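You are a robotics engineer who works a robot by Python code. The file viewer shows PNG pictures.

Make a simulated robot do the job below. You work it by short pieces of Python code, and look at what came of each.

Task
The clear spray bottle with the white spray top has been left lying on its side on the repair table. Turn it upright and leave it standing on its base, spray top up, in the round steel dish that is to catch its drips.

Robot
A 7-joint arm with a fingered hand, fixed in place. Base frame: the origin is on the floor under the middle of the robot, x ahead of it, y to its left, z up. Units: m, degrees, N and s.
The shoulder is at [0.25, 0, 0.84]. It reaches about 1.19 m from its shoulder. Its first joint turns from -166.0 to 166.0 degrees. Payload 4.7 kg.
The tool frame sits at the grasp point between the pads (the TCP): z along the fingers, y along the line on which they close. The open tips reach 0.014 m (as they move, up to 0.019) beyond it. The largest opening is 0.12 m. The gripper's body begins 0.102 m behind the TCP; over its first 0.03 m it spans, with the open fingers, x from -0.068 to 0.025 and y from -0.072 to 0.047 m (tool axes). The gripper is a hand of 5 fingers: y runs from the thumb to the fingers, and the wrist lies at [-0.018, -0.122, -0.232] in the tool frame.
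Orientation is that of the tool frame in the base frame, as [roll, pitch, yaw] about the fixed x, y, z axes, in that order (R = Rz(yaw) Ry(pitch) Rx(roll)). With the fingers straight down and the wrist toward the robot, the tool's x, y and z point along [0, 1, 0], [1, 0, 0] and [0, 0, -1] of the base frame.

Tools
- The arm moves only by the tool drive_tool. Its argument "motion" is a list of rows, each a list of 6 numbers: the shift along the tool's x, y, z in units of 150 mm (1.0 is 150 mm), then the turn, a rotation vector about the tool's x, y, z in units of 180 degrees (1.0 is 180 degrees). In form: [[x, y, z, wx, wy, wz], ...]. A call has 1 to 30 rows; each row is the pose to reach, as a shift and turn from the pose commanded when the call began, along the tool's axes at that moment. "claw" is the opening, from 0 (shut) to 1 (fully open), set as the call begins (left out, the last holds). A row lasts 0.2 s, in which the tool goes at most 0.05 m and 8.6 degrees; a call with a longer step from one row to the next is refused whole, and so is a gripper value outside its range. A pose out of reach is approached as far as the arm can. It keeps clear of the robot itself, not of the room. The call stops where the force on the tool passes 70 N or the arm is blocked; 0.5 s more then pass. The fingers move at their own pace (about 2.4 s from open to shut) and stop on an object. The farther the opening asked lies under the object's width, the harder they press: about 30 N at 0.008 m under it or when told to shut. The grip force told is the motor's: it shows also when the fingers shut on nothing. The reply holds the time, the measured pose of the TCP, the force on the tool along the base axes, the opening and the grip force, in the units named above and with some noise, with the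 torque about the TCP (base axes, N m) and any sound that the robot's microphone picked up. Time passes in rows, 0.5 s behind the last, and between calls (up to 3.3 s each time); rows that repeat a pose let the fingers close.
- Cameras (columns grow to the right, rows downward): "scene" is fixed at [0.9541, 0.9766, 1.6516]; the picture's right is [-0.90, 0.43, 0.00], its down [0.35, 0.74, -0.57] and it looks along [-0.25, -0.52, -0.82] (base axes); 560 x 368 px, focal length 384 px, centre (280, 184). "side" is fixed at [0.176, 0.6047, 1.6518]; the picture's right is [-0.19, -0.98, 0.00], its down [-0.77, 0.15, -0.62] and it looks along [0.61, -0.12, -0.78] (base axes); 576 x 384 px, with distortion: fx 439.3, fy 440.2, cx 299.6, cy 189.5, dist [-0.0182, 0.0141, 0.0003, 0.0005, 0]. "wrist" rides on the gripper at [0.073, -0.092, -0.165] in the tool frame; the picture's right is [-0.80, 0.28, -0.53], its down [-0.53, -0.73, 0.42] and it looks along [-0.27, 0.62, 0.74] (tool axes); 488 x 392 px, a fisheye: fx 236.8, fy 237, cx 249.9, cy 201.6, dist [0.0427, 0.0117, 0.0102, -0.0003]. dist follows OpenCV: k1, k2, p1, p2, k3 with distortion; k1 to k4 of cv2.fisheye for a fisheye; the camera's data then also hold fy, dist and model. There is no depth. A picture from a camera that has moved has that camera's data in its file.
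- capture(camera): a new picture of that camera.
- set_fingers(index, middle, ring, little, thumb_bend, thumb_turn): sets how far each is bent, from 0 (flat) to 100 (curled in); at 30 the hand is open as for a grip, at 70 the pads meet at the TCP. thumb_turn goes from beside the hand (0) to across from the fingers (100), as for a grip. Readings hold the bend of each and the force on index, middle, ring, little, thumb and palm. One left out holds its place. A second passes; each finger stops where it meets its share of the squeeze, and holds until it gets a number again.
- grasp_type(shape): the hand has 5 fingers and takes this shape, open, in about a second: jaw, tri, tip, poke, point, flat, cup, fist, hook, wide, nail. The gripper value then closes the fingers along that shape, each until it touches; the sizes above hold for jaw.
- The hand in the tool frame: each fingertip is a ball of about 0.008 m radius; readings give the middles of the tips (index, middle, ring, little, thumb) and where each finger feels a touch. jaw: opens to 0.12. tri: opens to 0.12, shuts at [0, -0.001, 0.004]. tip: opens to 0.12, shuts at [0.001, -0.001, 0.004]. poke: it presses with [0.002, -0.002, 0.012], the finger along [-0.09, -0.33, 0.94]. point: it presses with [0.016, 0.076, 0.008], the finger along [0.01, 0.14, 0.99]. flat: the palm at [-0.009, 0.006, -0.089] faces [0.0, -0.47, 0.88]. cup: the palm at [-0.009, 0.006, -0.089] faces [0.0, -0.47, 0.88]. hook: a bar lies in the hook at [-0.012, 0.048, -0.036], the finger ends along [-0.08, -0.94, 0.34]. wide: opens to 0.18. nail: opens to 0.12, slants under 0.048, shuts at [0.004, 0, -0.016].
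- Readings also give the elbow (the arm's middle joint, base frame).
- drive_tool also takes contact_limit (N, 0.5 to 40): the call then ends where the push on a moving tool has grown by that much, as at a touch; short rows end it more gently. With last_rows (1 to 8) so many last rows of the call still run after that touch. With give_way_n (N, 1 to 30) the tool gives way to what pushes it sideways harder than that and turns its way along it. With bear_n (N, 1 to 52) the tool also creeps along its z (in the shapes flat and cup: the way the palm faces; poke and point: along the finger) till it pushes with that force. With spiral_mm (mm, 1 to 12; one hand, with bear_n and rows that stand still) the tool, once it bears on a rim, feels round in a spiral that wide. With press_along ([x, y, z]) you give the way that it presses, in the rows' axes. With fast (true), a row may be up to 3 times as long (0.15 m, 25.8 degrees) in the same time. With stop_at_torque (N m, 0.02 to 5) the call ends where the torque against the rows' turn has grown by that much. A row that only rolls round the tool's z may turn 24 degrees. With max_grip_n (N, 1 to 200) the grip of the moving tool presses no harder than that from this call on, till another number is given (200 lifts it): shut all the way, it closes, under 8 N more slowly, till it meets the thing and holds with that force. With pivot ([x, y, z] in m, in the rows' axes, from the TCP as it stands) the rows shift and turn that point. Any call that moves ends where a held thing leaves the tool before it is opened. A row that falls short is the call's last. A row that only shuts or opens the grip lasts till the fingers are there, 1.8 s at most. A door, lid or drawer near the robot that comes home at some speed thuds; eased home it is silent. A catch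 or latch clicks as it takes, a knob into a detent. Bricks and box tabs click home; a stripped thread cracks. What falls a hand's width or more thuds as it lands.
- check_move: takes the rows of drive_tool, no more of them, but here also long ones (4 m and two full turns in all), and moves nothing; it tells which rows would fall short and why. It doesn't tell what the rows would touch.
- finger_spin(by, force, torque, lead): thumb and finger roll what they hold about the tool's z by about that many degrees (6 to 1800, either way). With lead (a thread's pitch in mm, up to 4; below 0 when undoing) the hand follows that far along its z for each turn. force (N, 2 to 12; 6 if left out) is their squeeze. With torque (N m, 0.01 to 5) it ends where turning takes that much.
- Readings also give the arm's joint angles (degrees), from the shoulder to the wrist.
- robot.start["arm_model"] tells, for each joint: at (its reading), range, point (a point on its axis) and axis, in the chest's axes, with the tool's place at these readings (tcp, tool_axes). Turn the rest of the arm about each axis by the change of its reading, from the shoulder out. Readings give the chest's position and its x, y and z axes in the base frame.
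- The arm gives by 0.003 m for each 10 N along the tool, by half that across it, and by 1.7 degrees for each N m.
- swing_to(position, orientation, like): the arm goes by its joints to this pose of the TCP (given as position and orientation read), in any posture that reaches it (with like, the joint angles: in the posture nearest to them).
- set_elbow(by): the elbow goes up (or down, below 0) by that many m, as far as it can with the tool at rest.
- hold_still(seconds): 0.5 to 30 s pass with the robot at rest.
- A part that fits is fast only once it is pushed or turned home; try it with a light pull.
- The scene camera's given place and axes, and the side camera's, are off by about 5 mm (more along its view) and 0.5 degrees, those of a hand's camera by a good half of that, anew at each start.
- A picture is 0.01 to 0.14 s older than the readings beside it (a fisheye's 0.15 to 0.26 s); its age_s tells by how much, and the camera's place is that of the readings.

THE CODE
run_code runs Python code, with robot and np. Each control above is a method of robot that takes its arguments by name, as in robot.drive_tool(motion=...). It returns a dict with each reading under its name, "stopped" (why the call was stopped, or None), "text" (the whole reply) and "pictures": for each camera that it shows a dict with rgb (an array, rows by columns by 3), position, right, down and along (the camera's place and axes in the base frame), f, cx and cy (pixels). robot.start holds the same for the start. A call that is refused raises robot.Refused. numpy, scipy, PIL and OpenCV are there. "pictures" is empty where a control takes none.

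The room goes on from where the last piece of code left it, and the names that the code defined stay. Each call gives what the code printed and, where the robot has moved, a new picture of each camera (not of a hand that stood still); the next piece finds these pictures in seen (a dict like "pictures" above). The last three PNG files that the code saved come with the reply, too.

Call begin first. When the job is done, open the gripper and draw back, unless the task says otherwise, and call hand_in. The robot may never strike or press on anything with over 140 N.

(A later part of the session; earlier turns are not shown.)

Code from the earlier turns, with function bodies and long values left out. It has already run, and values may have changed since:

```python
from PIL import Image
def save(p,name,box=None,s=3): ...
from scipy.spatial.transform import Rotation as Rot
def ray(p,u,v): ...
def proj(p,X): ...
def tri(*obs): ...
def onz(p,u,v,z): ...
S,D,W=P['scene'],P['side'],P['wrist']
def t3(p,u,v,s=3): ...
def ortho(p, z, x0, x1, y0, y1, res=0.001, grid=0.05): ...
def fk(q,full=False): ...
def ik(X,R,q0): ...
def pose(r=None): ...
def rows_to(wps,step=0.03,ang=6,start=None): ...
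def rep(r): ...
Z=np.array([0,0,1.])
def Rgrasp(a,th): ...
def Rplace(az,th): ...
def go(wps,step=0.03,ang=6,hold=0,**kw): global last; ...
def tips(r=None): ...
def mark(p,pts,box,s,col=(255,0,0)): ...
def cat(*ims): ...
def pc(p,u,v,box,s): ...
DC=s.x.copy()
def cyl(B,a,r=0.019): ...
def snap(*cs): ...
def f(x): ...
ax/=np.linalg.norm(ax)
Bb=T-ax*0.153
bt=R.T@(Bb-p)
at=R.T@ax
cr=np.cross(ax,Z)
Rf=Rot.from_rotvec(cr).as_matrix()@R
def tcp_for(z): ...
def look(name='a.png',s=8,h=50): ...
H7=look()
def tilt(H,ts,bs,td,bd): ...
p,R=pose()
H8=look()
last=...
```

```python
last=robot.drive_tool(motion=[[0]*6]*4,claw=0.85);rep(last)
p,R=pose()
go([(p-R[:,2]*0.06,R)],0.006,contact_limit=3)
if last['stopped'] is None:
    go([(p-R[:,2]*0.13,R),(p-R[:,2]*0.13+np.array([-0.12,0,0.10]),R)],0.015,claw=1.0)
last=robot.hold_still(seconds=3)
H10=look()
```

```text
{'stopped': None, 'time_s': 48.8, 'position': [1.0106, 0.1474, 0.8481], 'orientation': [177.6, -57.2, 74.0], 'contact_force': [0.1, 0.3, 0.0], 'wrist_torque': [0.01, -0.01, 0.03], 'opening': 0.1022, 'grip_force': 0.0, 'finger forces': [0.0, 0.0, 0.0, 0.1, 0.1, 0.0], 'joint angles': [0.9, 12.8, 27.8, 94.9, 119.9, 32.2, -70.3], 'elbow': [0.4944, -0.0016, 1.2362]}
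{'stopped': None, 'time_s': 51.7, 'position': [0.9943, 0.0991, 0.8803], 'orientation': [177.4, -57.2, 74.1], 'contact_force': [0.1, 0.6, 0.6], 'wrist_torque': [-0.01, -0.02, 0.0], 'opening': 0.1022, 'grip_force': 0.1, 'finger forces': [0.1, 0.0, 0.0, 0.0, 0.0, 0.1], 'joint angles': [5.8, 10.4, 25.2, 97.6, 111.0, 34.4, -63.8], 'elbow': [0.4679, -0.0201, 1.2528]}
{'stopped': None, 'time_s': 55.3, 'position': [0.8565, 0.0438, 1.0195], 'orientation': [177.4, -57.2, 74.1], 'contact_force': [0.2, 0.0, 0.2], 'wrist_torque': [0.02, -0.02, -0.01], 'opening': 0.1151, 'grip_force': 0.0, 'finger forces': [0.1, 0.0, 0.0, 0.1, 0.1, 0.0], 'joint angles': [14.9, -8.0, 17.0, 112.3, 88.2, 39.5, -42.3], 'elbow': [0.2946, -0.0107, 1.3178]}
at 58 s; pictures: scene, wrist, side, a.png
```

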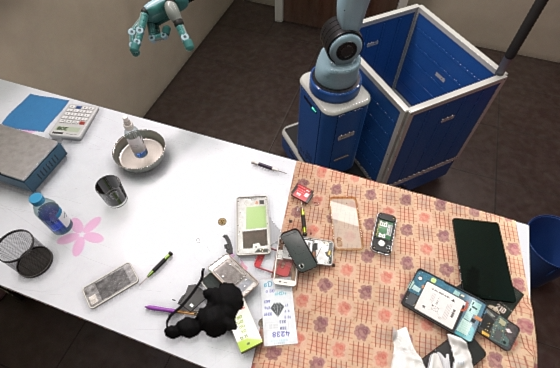

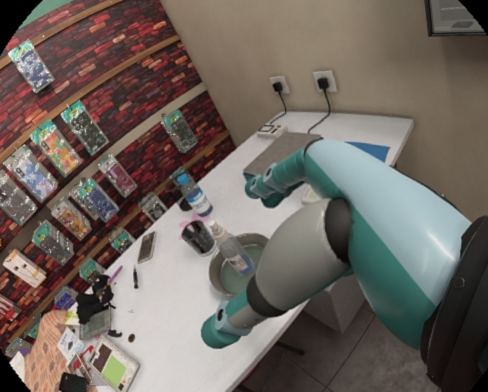

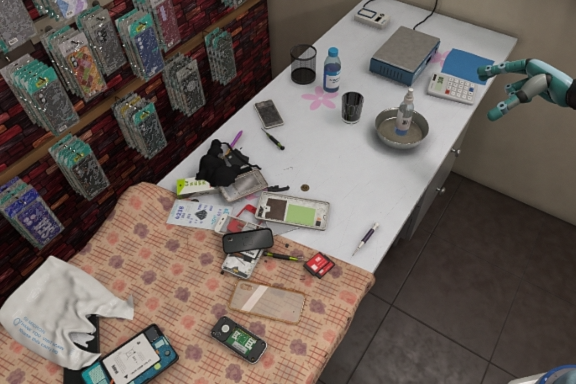

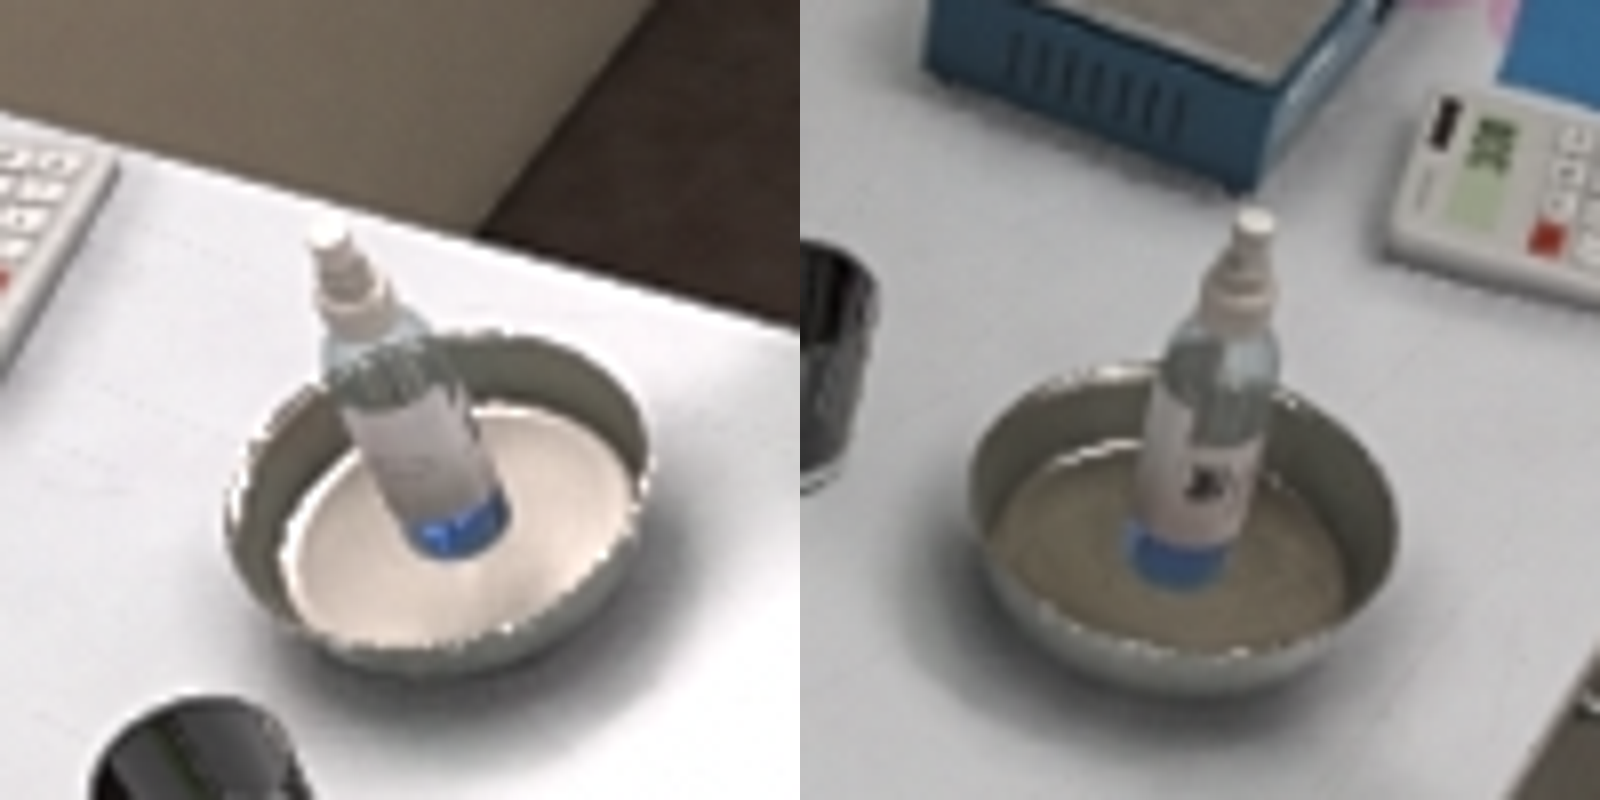

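```python
tilt(H10,(326,233),(459,522),(1254,221),(1177,557))
ims=[]
for k,p0_ in (('scene',S),('side',D)):
    d=np.abs(H10[k]['rgb'].astype(int)-p0_['rgb'].astype(int)).max(2)
    ims.append(Image.fromarray(np.clip(d*3,0,255).astype(np.uint8)).convert('RGB').resize((d.shape[1]*3//2,d.shape[0]*3//2)))
cat(*ims).save('a.png')
```

```text
[1.0138 0.1494 0.9241] [1.0144 0.1469 0.7731] [-0.0037  0.0168  0.9999] 0.9834428627859825 [0.0023, 0.0023] [0.0022, 0.0022]
at 58 s; pictures: a.png
```

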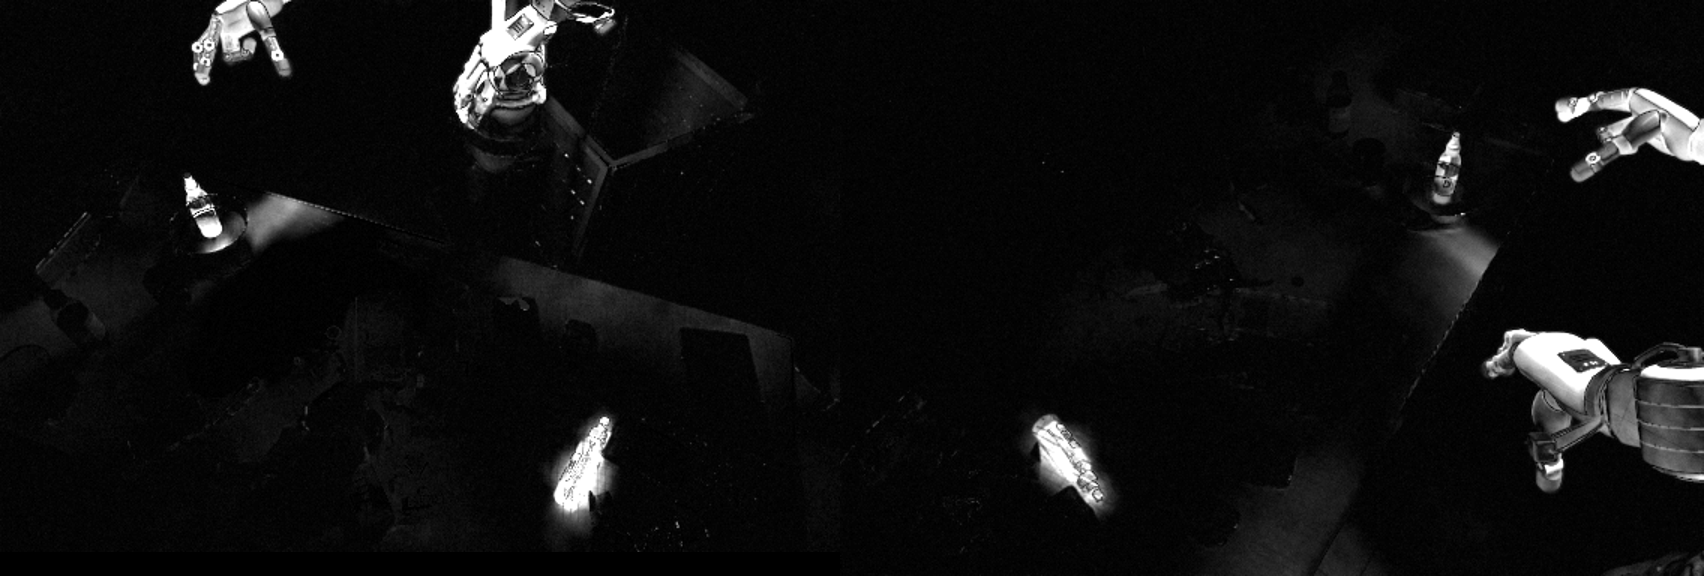

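Request:
hand_in()

```text
Handed in.
```

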